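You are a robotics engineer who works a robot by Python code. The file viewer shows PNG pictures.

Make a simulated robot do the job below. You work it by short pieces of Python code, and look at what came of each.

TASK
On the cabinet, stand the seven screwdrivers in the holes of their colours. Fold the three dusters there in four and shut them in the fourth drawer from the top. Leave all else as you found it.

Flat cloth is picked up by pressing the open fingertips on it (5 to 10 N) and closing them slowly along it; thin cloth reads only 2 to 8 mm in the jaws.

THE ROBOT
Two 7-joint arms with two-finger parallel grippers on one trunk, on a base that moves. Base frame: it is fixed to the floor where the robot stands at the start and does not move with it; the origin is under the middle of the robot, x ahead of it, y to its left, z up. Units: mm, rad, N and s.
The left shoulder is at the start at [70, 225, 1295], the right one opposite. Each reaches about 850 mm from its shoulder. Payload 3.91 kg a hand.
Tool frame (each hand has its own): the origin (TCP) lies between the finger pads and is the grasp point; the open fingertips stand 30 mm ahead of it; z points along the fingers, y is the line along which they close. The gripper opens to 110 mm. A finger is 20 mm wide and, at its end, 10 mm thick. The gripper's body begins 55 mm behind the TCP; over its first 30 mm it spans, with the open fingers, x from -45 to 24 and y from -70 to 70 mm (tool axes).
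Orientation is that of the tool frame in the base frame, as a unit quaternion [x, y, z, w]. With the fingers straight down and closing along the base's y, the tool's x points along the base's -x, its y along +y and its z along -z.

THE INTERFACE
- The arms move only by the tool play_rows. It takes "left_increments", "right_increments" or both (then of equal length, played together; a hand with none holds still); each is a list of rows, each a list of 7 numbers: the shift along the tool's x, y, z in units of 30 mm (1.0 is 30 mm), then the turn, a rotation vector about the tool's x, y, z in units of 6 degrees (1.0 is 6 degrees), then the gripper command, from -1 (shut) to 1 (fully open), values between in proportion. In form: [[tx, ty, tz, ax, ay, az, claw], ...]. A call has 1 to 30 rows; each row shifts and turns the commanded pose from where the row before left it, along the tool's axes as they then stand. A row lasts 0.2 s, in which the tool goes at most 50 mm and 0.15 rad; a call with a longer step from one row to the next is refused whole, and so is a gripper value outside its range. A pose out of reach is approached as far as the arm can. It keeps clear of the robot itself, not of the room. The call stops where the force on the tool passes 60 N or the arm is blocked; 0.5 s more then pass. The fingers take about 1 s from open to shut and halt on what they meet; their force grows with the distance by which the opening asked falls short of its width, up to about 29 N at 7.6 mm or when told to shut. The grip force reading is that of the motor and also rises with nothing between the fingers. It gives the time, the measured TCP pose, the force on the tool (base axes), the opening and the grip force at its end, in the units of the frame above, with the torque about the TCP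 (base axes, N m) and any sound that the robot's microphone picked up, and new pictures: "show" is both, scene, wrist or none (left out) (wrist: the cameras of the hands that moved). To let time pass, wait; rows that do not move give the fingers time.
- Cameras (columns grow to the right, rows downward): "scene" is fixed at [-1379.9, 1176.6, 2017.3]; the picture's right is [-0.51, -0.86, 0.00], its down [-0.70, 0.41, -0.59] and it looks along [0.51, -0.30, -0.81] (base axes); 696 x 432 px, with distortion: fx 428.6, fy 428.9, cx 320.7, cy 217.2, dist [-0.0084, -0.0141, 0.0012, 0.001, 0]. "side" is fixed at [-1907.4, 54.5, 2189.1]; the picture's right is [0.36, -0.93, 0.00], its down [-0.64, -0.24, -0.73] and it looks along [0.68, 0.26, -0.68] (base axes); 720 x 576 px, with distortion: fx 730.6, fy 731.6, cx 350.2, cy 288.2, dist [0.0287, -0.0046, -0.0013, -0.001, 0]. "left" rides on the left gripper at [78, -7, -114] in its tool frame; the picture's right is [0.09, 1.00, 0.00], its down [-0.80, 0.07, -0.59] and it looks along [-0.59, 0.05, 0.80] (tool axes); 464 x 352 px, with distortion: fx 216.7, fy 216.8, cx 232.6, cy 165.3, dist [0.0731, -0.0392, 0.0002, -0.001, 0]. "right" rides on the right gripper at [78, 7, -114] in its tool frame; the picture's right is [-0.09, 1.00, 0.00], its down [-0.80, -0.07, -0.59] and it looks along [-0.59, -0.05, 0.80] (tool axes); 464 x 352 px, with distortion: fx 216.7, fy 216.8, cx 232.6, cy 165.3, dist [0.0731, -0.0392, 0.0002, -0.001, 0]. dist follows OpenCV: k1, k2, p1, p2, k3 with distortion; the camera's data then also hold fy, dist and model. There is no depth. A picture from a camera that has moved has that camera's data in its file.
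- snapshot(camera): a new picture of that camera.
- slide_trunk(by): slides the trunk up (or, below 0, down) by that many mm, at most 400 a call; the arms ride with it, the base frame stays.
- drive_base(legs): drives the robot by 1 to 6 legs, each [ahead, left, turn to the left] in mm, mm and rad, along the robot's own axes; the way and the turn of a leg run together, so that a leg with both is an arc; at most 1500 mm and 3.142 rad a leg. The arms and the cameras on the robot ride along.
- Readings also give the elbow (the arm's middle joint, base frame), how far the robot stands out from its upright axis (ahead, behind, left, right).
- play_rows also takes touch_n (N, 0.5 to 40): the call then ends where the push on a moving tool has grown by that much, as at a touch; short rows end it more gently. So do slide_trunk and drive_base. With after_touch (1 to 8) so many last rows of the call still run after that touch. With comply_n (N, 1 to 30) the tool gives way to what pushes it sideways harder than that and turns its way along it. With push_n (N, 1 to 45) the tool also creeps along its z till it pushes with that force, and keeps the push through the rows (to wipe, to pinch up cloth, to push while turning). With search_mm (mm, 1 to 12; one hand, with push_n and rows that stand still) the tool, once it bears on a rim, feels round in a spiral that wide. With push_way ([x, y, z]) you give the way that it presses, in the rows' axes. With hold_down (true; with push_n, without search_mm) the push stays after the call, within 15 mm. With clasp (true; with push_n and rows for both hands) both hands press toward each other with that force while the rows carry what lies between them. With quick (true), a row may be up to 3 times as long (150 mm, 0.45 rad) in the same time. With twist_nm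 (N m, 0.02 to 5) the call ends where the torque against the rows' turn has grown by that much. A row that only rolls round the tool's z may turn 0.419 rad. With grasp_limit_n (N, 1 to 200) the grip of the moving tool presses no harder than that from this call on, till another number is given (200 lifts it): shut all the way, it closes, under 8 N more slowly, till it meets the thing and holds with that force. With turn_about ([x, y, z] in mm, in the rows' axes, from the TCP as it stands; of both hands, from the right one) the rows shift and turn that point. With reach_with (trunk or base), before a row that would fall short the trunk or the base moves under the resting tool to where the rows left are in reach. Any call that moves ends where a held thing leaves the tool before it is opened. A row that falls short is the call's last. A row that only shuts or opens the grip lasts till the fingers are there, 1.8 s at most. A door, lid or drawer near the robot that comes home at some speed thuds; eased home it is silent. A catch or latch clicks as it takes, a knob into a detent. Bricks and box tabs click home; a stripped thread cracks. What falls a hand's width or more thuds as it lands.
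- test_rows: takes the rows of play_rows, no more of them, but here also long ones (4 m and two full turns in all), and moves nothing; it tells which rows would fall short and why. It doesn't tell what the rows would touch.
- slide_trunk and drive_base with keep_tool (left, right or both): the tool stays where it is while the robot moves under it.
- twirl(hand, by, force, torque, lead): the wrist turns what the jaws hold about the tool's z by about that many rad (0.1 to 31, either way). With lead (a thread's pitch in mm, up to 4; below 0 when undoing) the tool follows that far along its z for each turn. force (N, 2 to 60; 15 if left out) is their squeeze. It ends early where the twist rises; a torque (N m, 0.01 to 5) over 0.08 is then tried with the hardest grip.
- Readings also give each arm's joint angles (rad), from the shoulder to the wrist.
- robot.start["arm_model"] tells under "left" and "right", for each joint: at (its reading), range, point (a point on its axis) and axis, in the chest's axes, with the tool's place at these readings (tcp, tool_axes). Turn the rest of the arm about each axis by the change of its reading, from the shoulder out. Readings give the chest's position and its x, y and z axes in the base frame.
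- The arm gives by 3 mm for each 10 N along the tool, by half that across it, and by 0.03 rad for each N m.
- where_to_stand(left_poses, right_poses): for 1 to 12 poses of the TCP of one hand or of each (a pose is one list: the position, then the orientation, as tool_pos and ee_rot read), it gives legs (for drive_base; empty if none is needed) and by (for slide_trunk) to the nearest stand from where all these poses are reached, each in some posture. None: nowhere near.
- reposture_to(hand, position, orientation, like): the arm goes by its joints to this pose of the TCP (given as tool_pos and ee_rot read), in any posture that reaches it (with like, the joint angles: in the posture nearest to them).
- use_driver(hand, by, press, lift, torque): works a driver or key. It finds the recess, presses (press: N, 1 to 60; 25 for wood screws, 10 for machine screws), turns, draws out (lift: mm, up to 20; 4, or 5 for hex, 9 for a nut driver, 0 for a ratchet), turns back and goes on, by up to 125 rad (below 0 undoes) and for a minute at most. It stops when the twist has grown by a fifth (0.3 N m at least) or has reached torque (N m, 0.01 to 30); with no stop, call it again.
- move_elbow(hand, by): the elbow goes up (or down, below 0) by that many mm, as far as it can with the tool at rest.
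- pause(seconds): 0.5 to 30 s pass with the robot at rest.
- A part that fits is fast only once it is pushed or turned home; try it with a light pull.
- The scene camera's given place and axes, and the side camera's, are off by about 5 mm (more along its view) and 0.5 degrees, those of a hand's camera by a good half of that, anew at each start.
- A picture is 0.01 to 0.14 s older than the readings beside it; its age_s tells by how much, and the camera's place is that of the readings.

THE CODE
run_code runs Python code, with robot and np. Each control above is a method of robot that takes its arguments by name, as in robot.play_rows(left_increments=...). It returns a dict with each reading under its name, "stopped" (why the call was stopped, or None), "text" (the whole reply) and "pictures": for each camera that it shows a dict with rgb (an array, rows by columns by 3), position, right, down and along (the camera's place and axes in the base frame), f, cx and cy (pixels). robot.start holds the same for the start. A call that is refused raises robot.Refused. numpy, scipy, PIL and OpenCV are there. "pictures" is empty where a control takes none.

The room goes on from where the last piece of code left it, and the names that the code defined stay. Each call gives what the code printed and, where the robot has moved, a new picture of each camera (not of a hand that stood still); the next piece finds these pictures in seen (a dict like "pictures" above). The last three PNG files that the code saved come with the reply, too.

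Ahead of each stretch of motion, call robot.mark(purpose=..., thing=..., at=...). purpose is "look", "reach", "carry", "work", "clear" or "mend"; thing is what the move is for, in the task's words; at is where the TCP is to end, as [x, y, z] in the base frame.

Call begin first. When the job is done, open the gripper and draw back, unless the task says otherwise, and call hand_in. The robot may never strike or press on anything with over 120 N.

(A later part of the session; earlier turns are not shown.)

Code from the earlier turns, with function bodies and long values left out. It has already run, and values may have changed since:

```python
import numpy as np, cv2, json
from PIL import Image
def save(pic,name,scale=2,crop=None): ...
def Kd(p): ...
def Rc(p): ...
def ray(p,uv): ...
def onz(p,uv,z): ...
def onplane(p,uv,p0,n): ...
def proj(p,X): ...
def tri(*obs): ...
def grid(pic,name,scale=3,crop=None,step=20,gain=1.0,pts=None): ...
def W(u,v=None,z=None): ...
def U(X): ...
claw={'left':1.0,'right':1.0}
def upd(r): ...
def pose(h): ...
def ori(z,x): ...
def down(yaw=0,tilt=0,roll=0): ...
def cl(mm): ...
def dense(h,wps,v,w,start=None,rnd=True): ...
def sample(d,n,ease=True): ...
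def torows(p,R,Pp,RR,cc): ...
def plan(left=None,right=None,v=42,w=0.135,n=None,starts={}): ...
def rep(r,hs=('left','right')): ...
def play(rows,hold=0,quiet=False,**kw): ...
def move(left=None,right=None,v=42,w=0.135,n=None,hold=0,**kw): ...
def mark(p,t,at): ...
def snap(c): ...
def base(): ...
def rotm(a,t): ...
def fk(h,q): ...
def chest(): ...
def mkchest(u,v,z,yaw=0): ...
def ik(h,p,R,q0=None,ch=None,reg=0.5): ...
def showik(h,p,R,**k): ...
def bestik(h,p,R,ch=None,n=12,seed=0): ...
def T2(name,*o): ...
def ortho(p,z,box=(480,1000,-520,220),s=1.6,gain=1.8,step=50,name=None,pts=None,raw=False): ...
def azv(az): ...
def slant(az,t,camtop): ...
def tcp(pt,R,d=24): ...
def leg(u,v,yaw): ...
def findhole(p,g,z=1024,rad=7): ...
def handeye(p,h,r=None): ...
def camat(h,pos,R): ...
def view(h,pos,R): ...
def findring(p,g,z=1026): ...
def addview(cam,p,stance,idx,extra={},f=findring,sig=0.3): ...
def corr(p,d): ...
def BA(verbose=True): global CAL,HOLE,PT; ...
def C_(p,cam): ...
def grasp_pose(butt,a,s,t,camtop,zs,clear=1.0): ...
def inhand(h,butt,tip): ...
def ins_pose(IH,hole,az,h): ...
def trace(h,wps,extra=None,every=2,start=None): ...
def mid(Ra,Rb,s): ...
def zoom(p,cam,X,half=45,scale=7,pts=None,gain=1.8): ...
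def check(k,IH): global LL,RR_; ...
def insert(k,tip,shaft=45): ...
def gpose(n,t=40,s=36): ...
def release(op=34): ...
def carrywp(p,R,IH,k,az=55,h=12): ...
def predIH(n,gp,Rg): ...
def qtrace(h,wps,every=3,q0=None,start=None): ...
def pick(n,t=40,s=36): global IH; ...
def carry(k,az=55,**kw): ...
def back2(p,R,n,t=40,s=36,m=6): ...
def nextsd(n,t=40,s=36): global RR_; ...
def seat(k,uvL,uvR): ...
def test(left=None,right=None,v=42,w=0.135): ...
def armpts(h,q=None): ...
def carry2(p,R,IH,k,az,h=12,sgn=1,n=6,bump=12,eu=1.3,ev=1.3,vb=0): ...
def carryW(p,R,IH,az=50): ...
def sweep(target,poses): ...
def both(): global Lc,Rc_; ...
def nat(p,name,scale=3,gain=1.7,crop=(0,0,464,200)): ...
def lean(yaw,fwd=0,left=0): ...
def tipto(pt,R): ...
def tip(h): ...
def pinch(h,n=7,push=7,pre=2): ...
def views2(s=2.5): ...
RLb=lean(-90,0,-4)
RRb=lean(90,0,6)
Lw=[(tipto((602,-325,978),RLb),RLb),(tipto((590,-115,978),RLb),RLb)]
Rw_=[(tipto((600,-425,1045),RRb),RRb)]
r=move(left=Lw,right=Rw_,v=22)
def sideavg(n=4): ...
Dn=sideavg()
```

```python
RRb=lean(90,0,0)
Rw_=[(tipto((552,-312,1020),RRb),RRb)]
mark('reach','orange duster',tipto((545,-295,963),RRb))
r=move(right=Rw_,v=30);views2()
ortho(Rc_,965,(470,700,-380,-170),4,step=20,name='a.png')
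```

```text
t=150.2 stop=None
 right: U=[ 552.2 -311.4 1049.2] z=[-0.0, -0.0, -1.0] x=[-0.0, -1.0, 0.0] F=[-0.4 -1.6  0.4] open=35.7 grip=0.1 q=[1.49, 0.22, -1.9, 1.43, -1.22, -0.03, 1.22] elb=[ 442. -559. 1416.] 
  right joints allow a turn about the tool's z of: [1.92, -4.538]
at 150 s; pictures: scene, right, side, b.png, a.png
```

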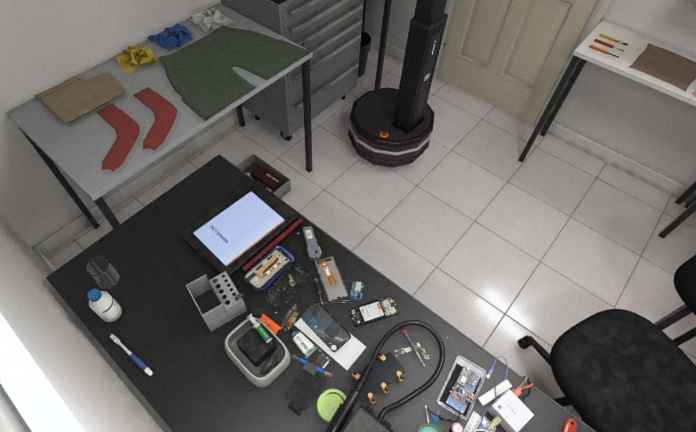

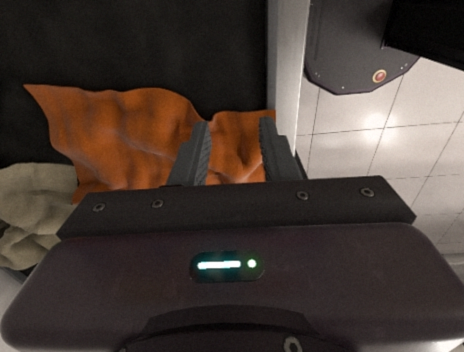

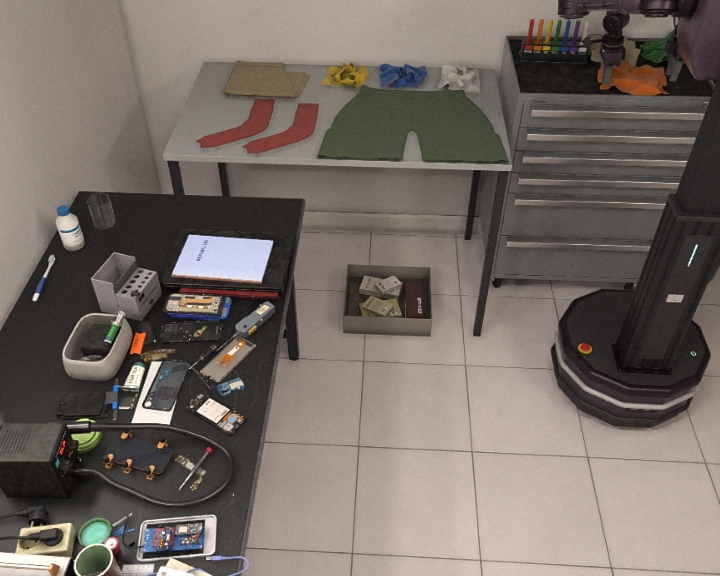

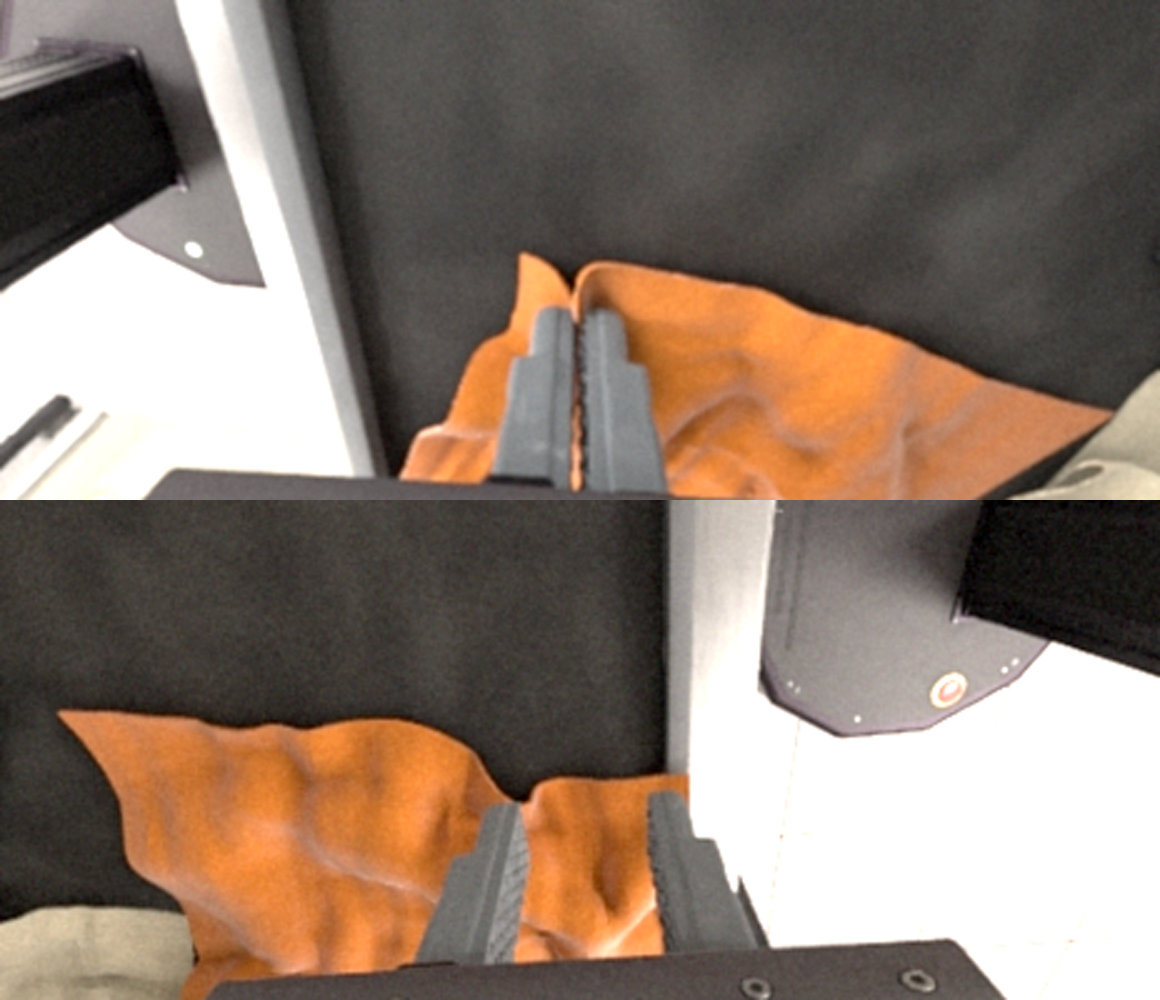

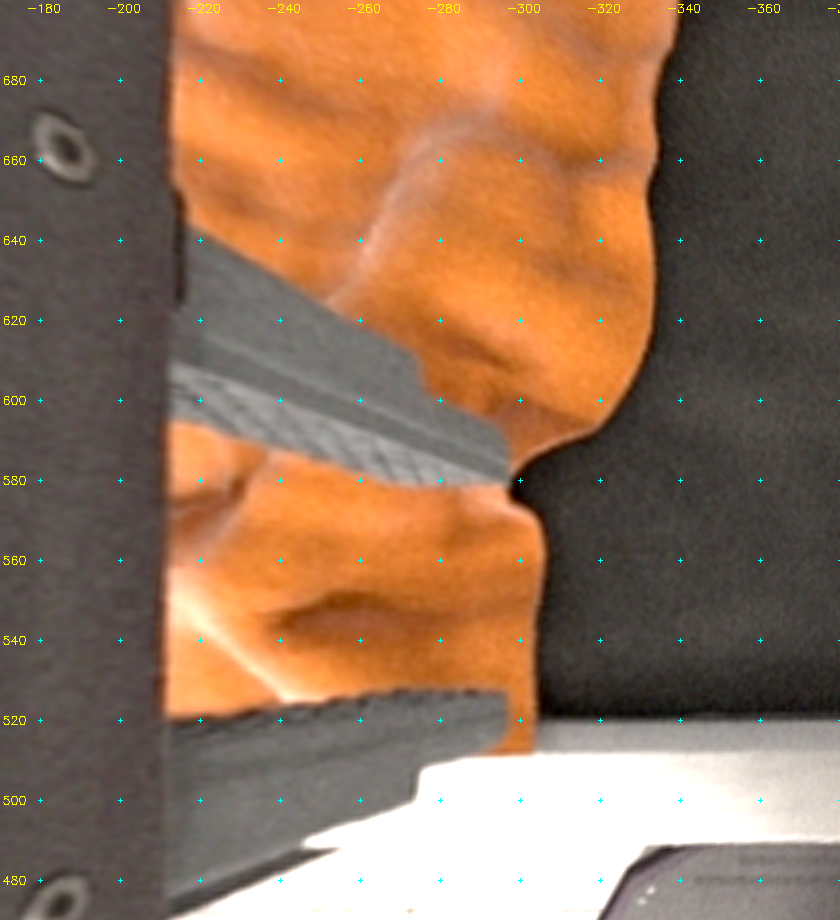

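```python
def touchdown(h,pt,R,op,z0=972,z1=955,via=None):
    wp=([] if via is None else via)+[(tipto((pt[0],pt[1],z0),R),R,cl(op))]
    mark('reach',THING,tipto((pt[0],pt[1],z1+7),R))
    r=move(**{h:wp},v=20,quiet=True);assert not r['stopped'],r['text']
    r=move(**{h:[(tipto((pt[0],pt[1],z1),R),R,cl(op))]},v=3.5,touch_n=5,quiet=True);print('touch',tip(h),r['stopped'] is not None,r[h+'_ft_force']);return r
THING='orange duster'
r=touchdown('right',(552,-291),RRb,31,z0=978,via=[(tipto((552,-291,992),RRb),RRb,cl(31))])
if tip('right')[2]<966:
    mark('work',THING,pose('right')[0]);pinch('right',n=6)
views2()
```

```text
touch [ 552.6 -290.5  961.9] True [-0.4, -0.5, 3.5]
t=157.1 stop=None
 right: U=[ 552.4 -290.1  991.6] z=[-0.0, 0.0, -1.0] x=[-0.0, -1.0, -0.0] F=[-1.2  0.3  6.6] open=2.3 grip=29.0 q=[1.37, 0.11, -1.94, 1.25, -1.13, -0.07, 1.17] elb=[ 439. -526. 1380.] 
  right joints allow a turn about the tool's z of: [2.094, -4.538]
[ 552.3 -290.1  961.6]
at 157 s; pictures: scene, right, side, b.png
```

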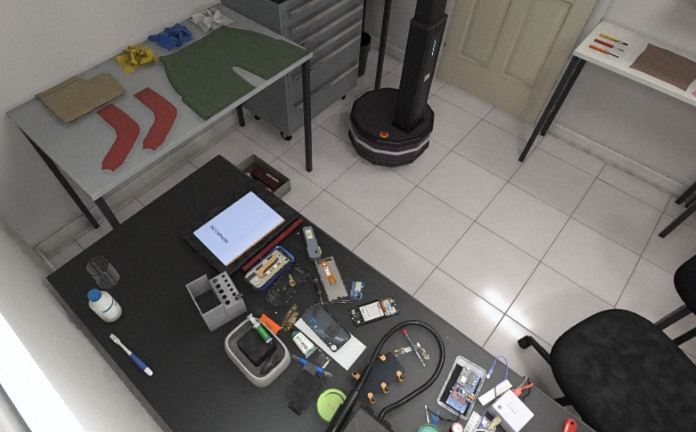

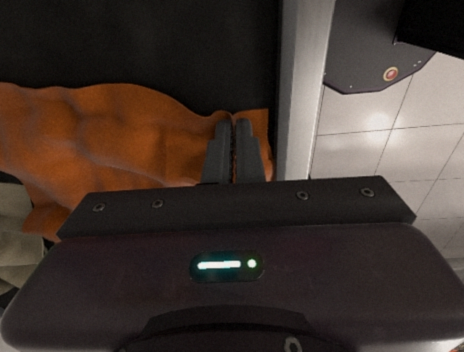

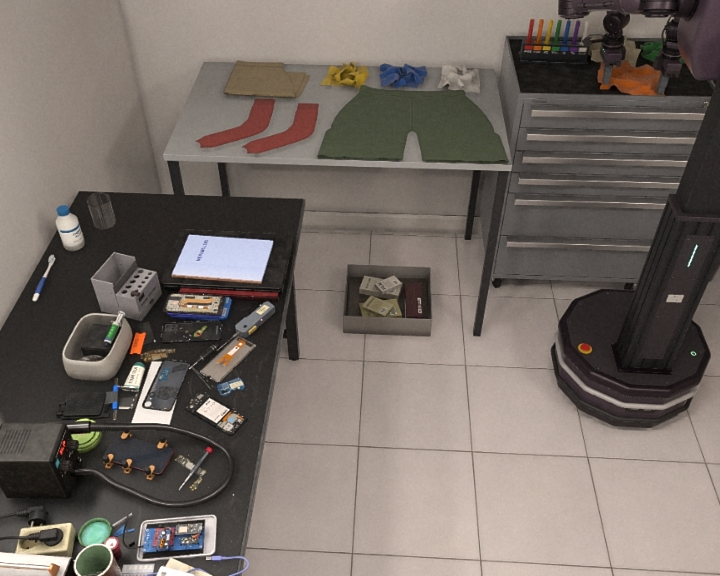

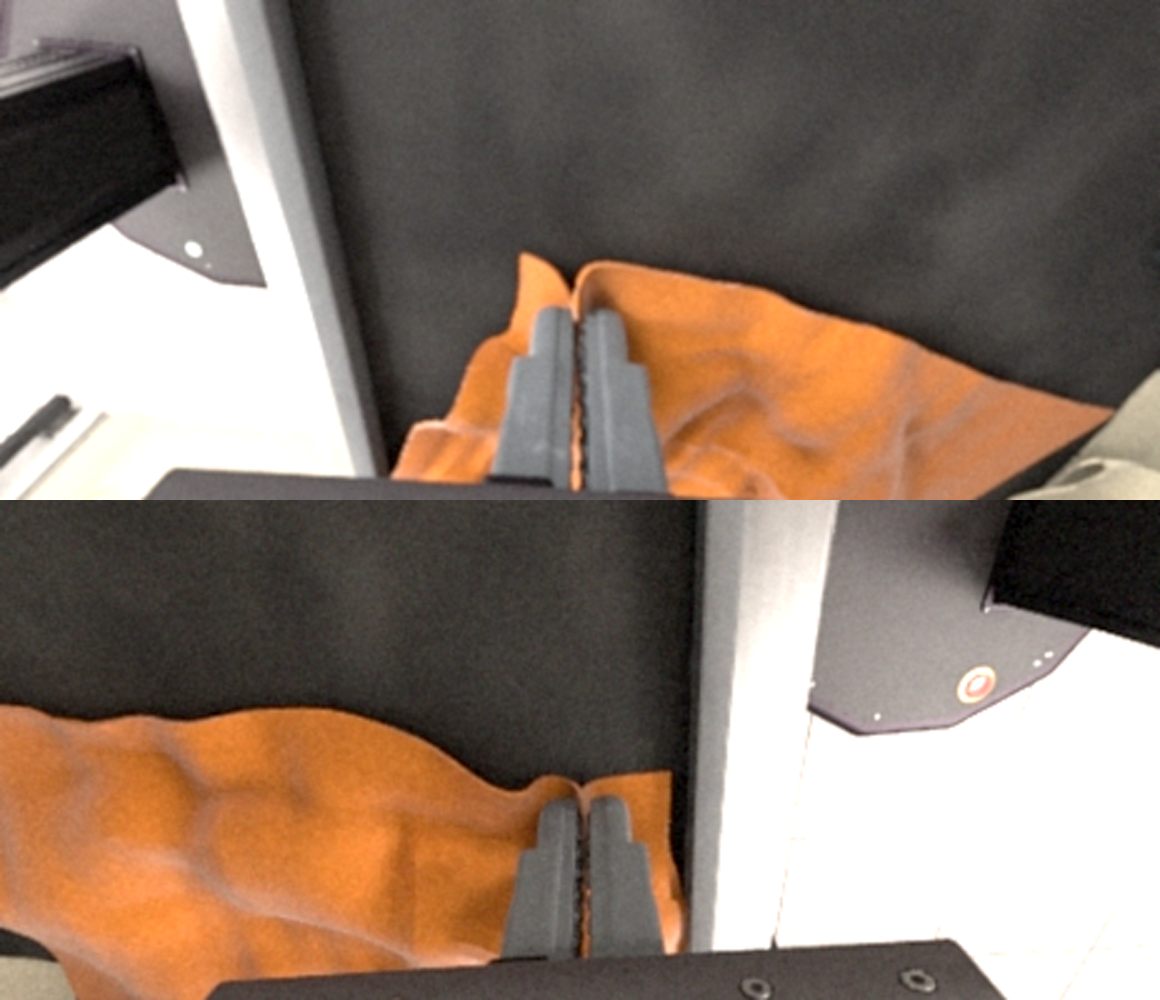

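```python
def two(u,z,fwd,vc=-280,wd=200,du=0):
    Rl,Rr2=lean(-90,fwd),lean(90,fwd)
    return (tipto((u+du/2,vc+wd/2,z),Rl),Rl),(tipto((u-du/2,vc-wd/2,z),Rr2),Rr2)
def path2(lst,**k):
    ws=[two(*x,**k) if len(x)==3 else two(*x) for x in lst];return dict(left=[w[0] for w in ws],right=[w[1] for w in ws])
def plan2(lst,v=30,w=0.1):
    "both hands in step through the same waypoints"
    P2=path2(lst);ds={h:dense(h,P2[h],v,w) for h in P2}
    dt=np.maximum(np.diff(ds['left'][0]),np.diff(ds['right'][0]));T=np.r_[0,np.cumsum(dt)];N=int(np.ceil(T[-1]));N+=N>=4
    return {h+'_increments':torows(d[1][0],d[2][0],*sample((T,)+d[1:],N)) for h,d in ds.items()}
def test2(lst,v=30,w=0.1):
    rows=plan2(lst,v,w);n=len(rows['left_increments'])
    if n>30: rows=plan2(lst,v*n/28,w*n/28)
    r=robot.test_rows(**rows);print(r['text']);return 'every row' in r['text']
up=[(570,1010,0,-215,186,25),(545,1110,12,-260,198,8),(505,1200,25,-280,200,0)]
lay=[(500,1160,22,-280,200,0),(590,1120,15,-280,200,0),(690,1050,8,-280,200,0),(560,975,0,-280,200,0)]
test2(up);test2(up+lay)
```

```text
every row is in reach
every row is in reach
at 157 s; pictures: scene, side
```

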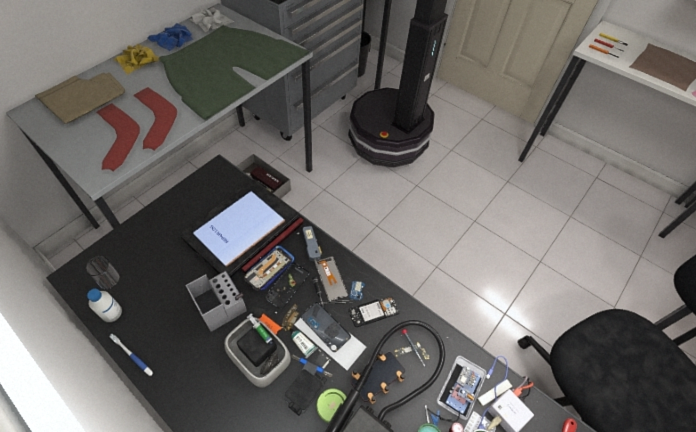

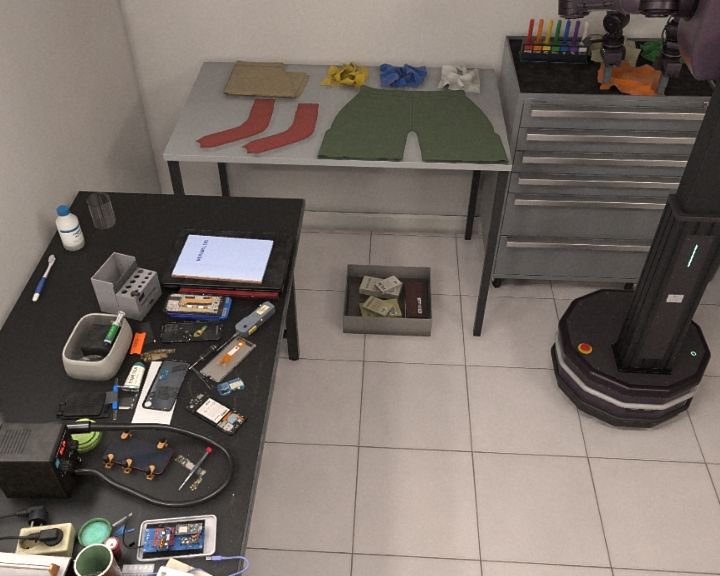

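```python
up=[(570,1010,0,-208,186,25),(545,1110,12,-228,198,8),(505,1200,25,-240,200,0)]
assert test2(up)
mark('work',THING,two(*up[-1])[0][0])
r=play(plan2(up,26),hold=3);views2();Dn=sideavg();grid(Dn,'a.png',7,(570,0,720,130),step=10,gain=1.4)
```

```text
every row is in reach
t=161.1 stop=None
 left: U=[ 492.6 -140.9 1227.3] z=[0.42, 0.0, -0.91] x=[-0.0, 1.0, 0.0] F=[-0.3  1.4 -0.7] open=2.3 grip=29.1 q=[2.08, 0.76, -1.99, 2.37, -1.27, -0.22, 1.57] elb=[ 352.  131. 1551.]
 right: U=[ 491.1 -341.4 1223. ] z=[0.42, -0.0, -0.91] x=[-0.0, -1.0, 0.0] F=[0.6 1.6 0.3] open=2.3 grip=28.9 q=[2.1, 0.35, -1.98, 2.22, -1.22, -0.15, 1.82] elb=[ 397. -599. 1586.] 
  left joints allow a turn about the tool's z of: [4.712, -1.396] | right joints allow a turn about the tool's z of: [1.222, -5.061]
at 162 s; pictures: scene, right, left, side, b.png, a.png
```

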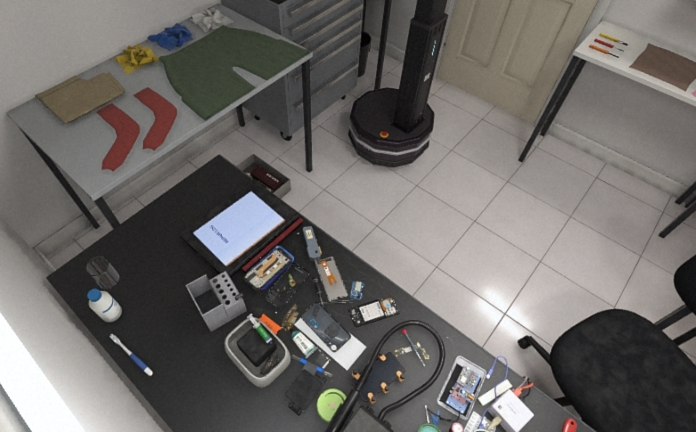

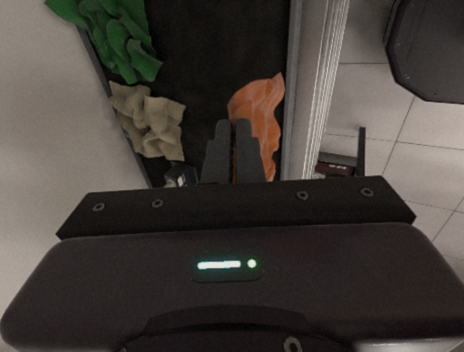

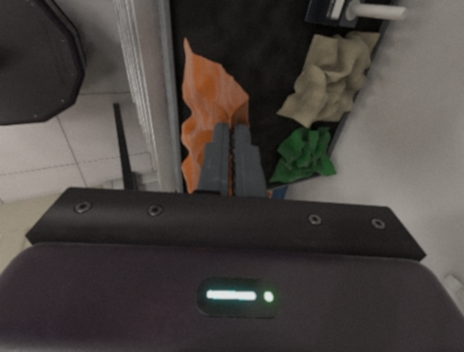

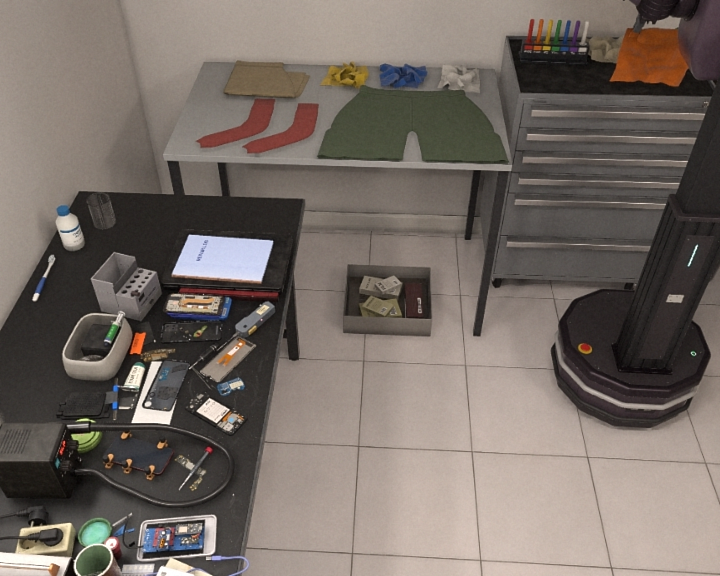

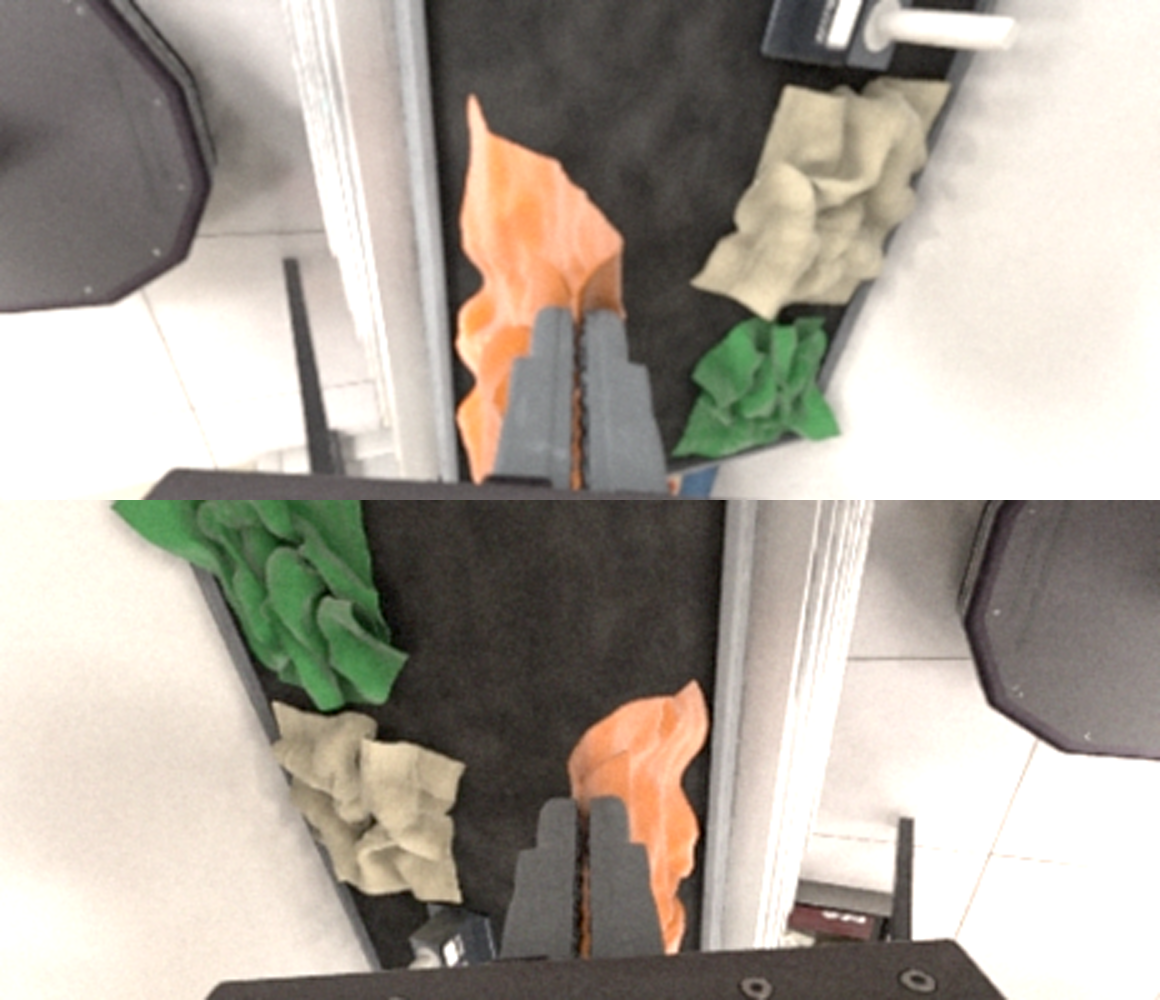

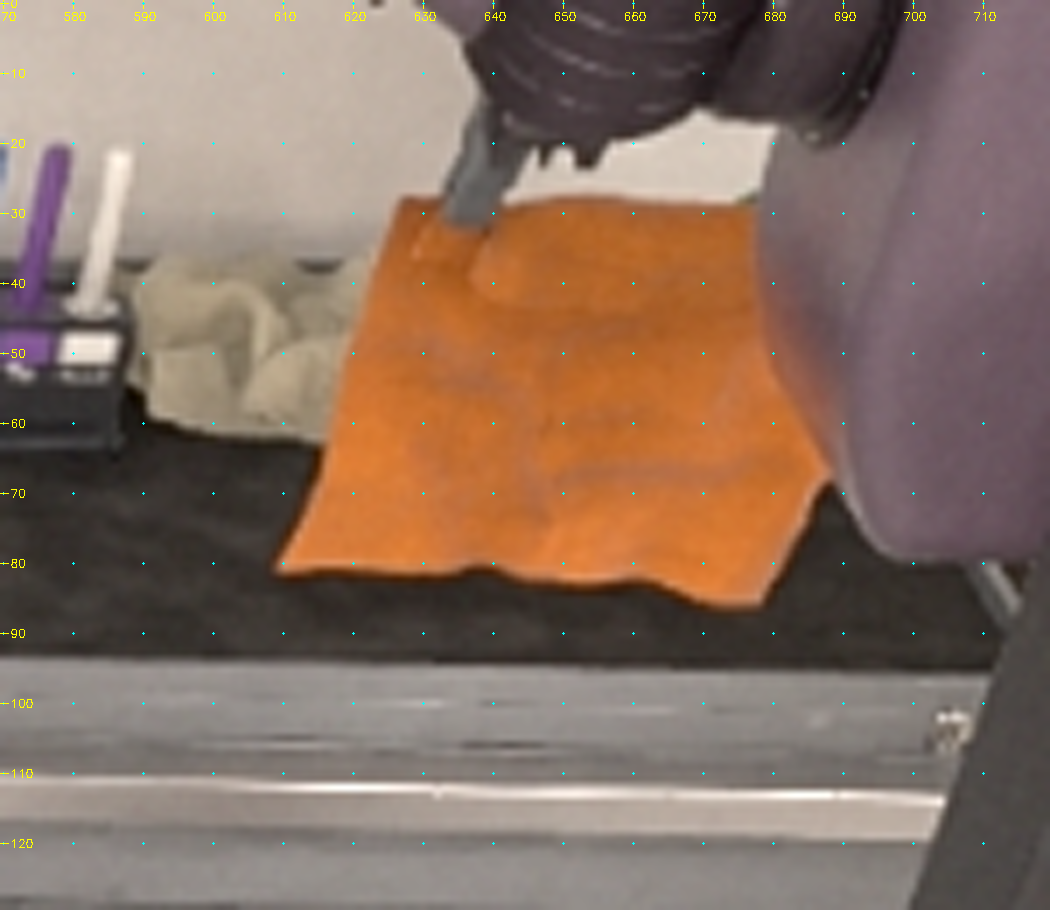

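```python
grid(Dn,'a.png',10,(495,10,610,110),step=10,gain=1.4)
known=[((788,-58.1,1109.5),(586.5,21.7)),((789.3,-26.2,1109.5),(577.7,21)),(tuple(tip('left')+[-10,0,-5]),(635.7,31.8))]
for X,uv in known: print(proj(Dn,W(X)),uv)
print(proj(Dn,W(np.array([[795.5,133.4,1109.5],[512,190,975],[958,190,975]]))))
T2('LL',(Lc,(189,38)),(Dn,(609,81.3)));T2('LR',(Rc_,(278,72)),(Dn,(678.5,86)))
```

```text
[588.9  21.5] (586.5, 21.7)
[579.6  21.1] (577.7, 21)
[637.3  33.9] (635.7, 31.8)
[[533.7  19.4]
 [519.4  92.6]
 [508.   36.1]]
LL [ 530.1 -105.  1015.6] [1.8 1.8]
LR [ 523.6 -333.  1007.6] [1.8 1.8]
at 162 s; pictures: a.png
```

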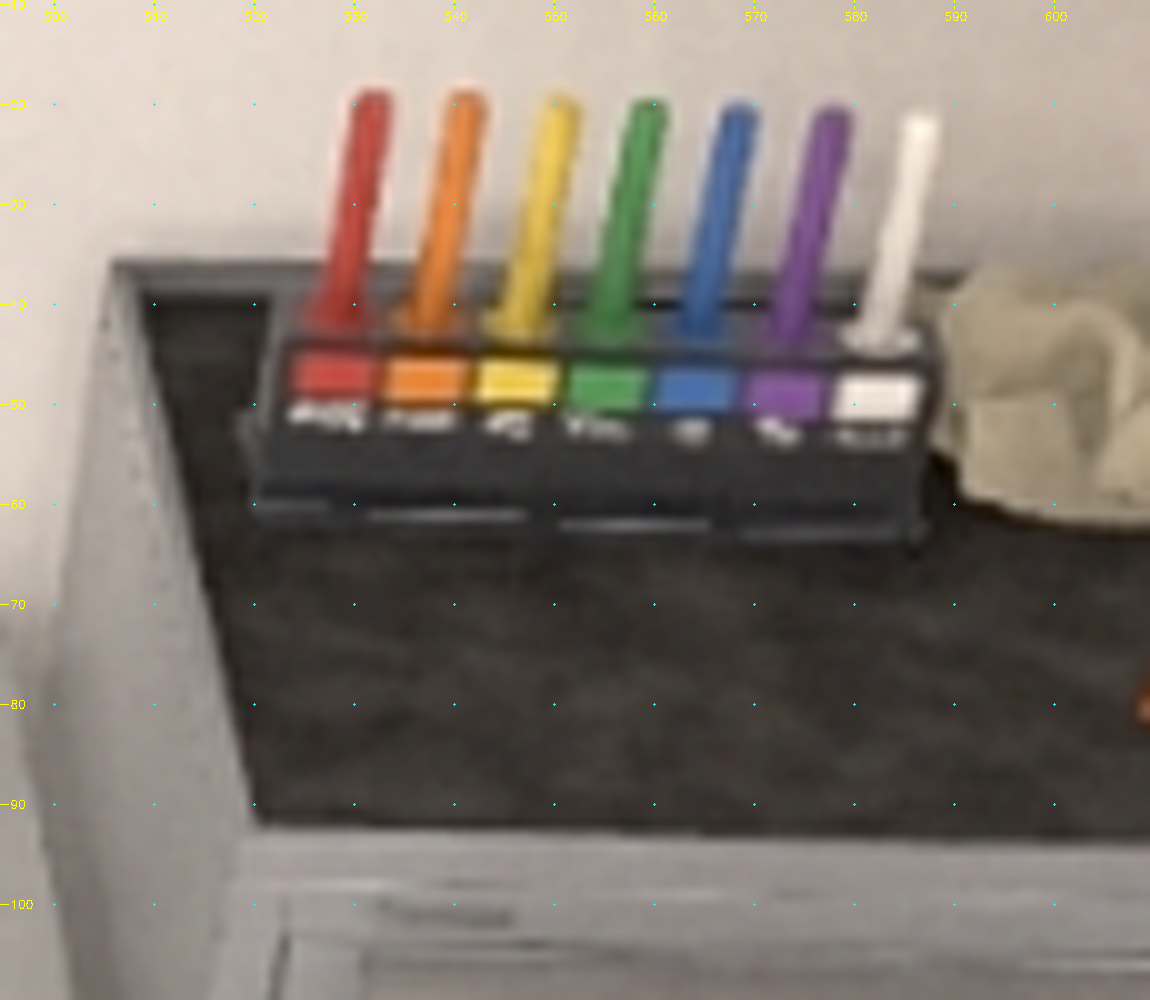

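```python
def sideavg(n=4):
    ps=[snap('side') for i in range(n)];p=dict(ps[0]);p['rgb']=np.mean([q['rgb'] for q in ps],0).astype(np.uint8);p['cx']-=2.0;return p
lay=[(535,1155,20,-240,202,0),(590,1115,14,-240,202,0),(660,1060,8,-240,202,0),(710,1020,4,-240,202,0)]
assert test2(lay)
mark('work',THING,two(*lay[-1])[0][0])
r=play(plan2(lay,20),hold=2);views2();Dn=sideavg();grid(Dn,'c.png',7,(570,20,720,110),step=10,gain=1.4)
def ortho2(box=(500,780,-420,-60),s=1.9,z=962):
    Image.fromarray(np.hstack([ortho(Lc,z,box,s,step=50),ortho(Rc_,z,box,s,step=50)])).save('a.png')
ortho2()
```

```text
every row is in reach
t=167.6 stop=None
 left: U=[ 708.  -139.9 1050.9] z=[0.07, 0.0, -1.0] x=[0.01, 1.0, 0.0] F=[ 0.5 -1.4 -1. ] open=2.3 grip=28.8 q=[1.57, 0.19, -2.18, 0.91, -1.01, 0.31, 0.83] elb=[ 444.  -22. 1436.]
 right: U=[ 708.9 -341.5 1051.6] z=[0.08, 0.0, -1.0] x=[0.0, -1.0, -0.0] F=[-1.8  1.6 -0.4] open=2.3 grip=29.2 q=[1.52, -0.07, -2.19, 0.7, -1.05, 0.37, 0.9] elb=[ 443. -476. 1421.] 
  left joints allow a turn about the tool's z of: [4.014, -2.618] | right joints allow a turn about the tool's z of: [2.618, -4.189]
at 168 s; pictures: scene, right, left, side, b.png, c.png, a.png
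```

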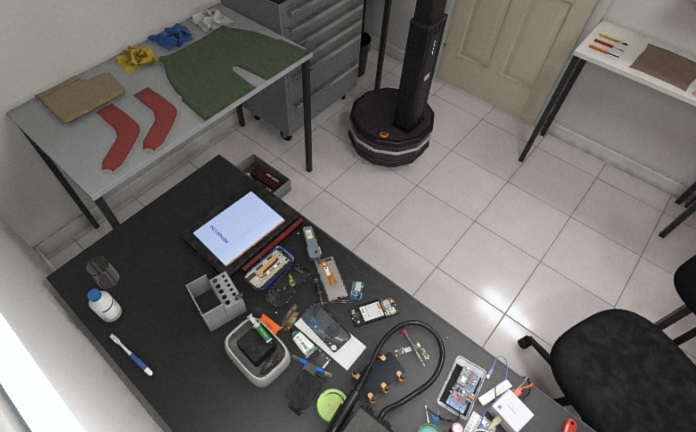

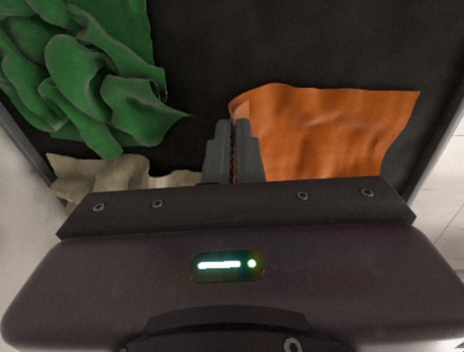

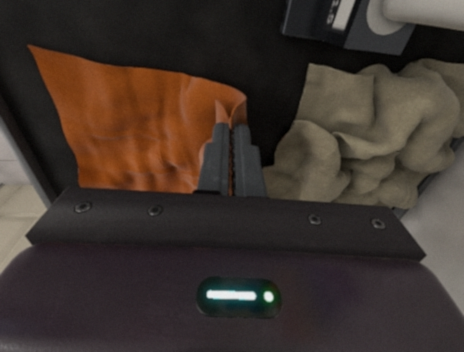

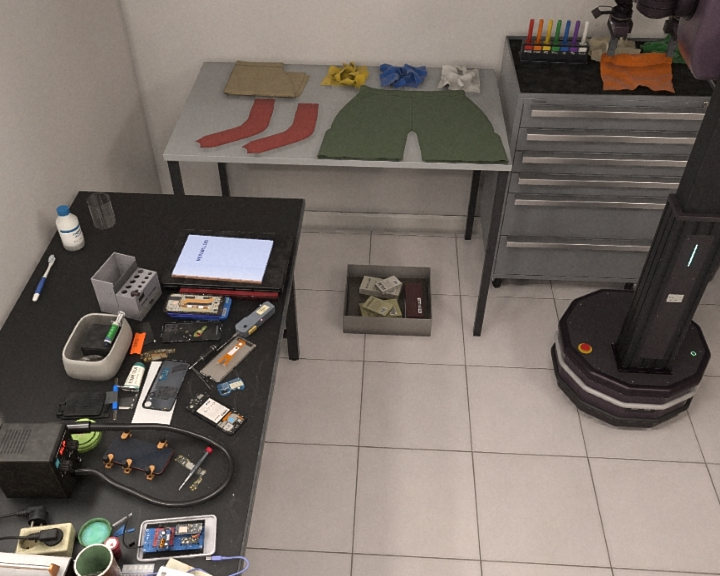

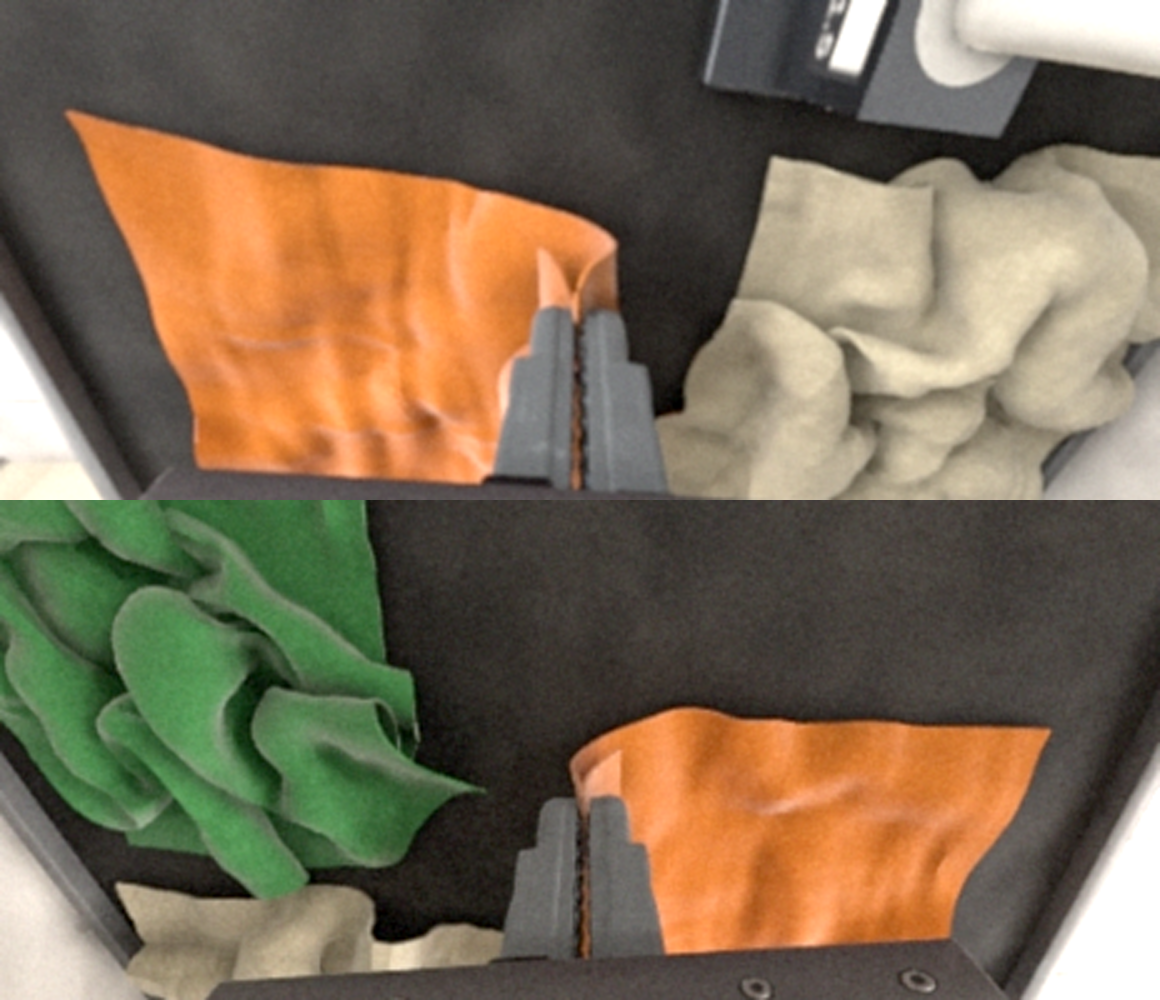

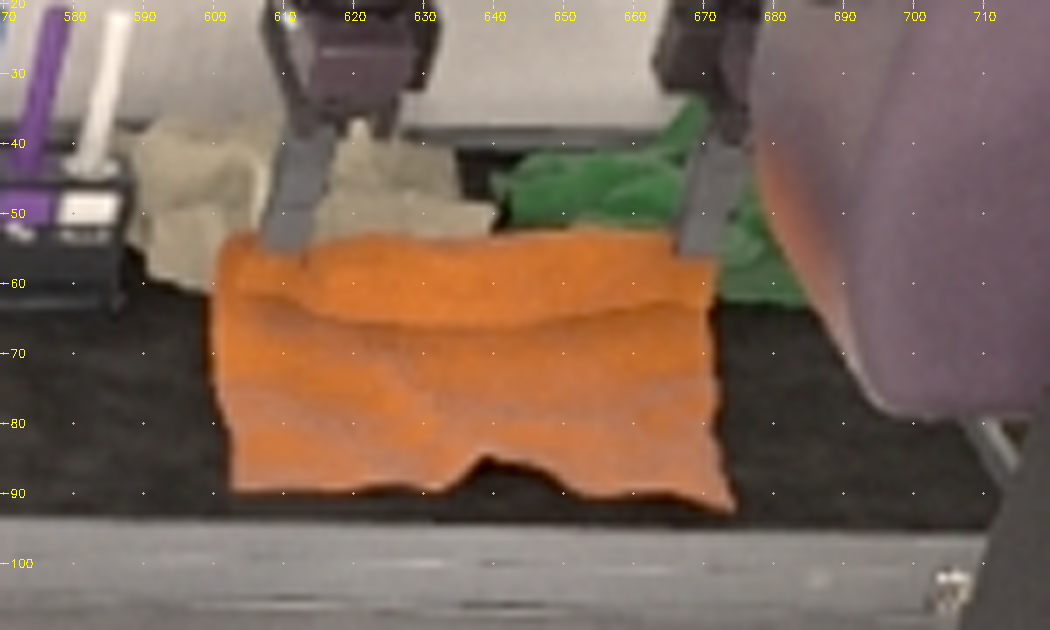

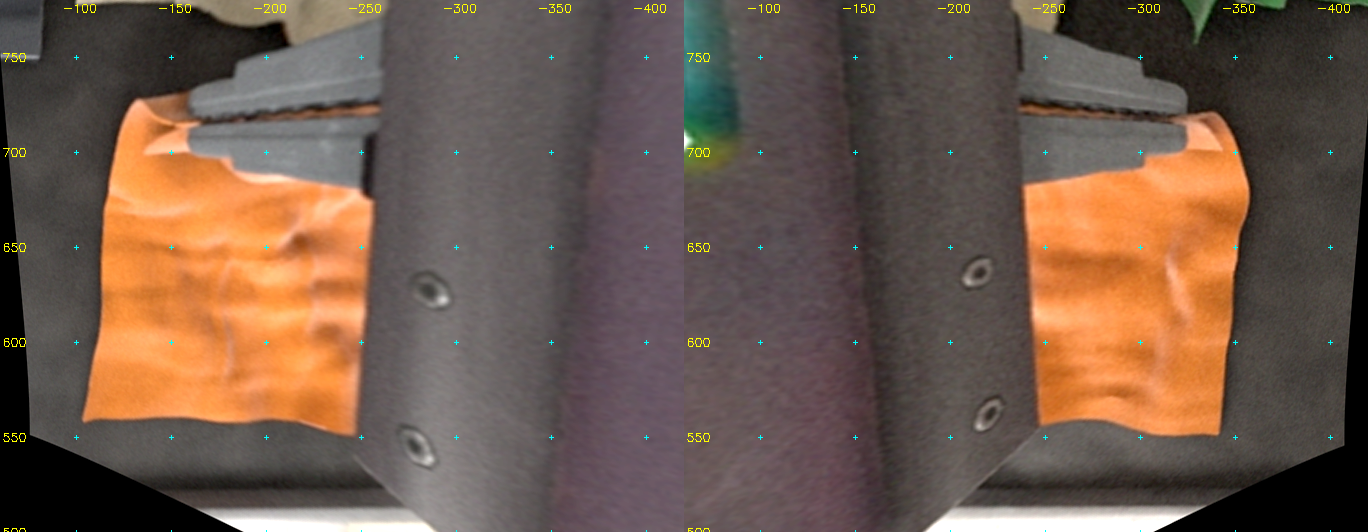

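```python
ret=[(650,1028,0,-232,202,0),(594,1008,-6,-224,201,2),(606,970,-4,-224,201,2)]
assert test2(ret)
mark('work',THING,two(*ret[-1])[0][0])
r=play(plan2(ret,16),hold=1);views2();Dn=sideavg();grid(Dn,'c.png',7,(570,20,720,110),step=10,gain=1.4);ortho2()
```

```text
every row is in reach
t=171.5 stop=None
 left: U=[ 608.9 -124.1  998.7] z=[-0.07, -0.0, -1.0] x=[-0.0, 1.0, -0.0] F=[-0.1 -1.2  0.3] open=2.3 grip=29.0 q=[1.52, 0.36, -2.16, 1.22, -1.02, 0.21, 0.92] elb=[ 432.   29. 1420.]
 right: U=[ 606.8 -324.1 1000.1] z=[-0.07, 0.0, -1.0] x=[-0.0, -1.0, -0.0] F=[-2.3 -0.3  0.6] open=2.3 grip=28.5 q=[1.47, 0.04, -2.11, 1.03, -1.08, 0.24, 1.05] elb=[ 444. -509. 1404.] 
  left joints allow a turn about the tool's z of: [4.189, -2.443] | right joints allow a turn about the tool's z of: [2.269, -4.363]
at 172 s; pictures: scene, right, left, side, b.png, c.png, a.png
```

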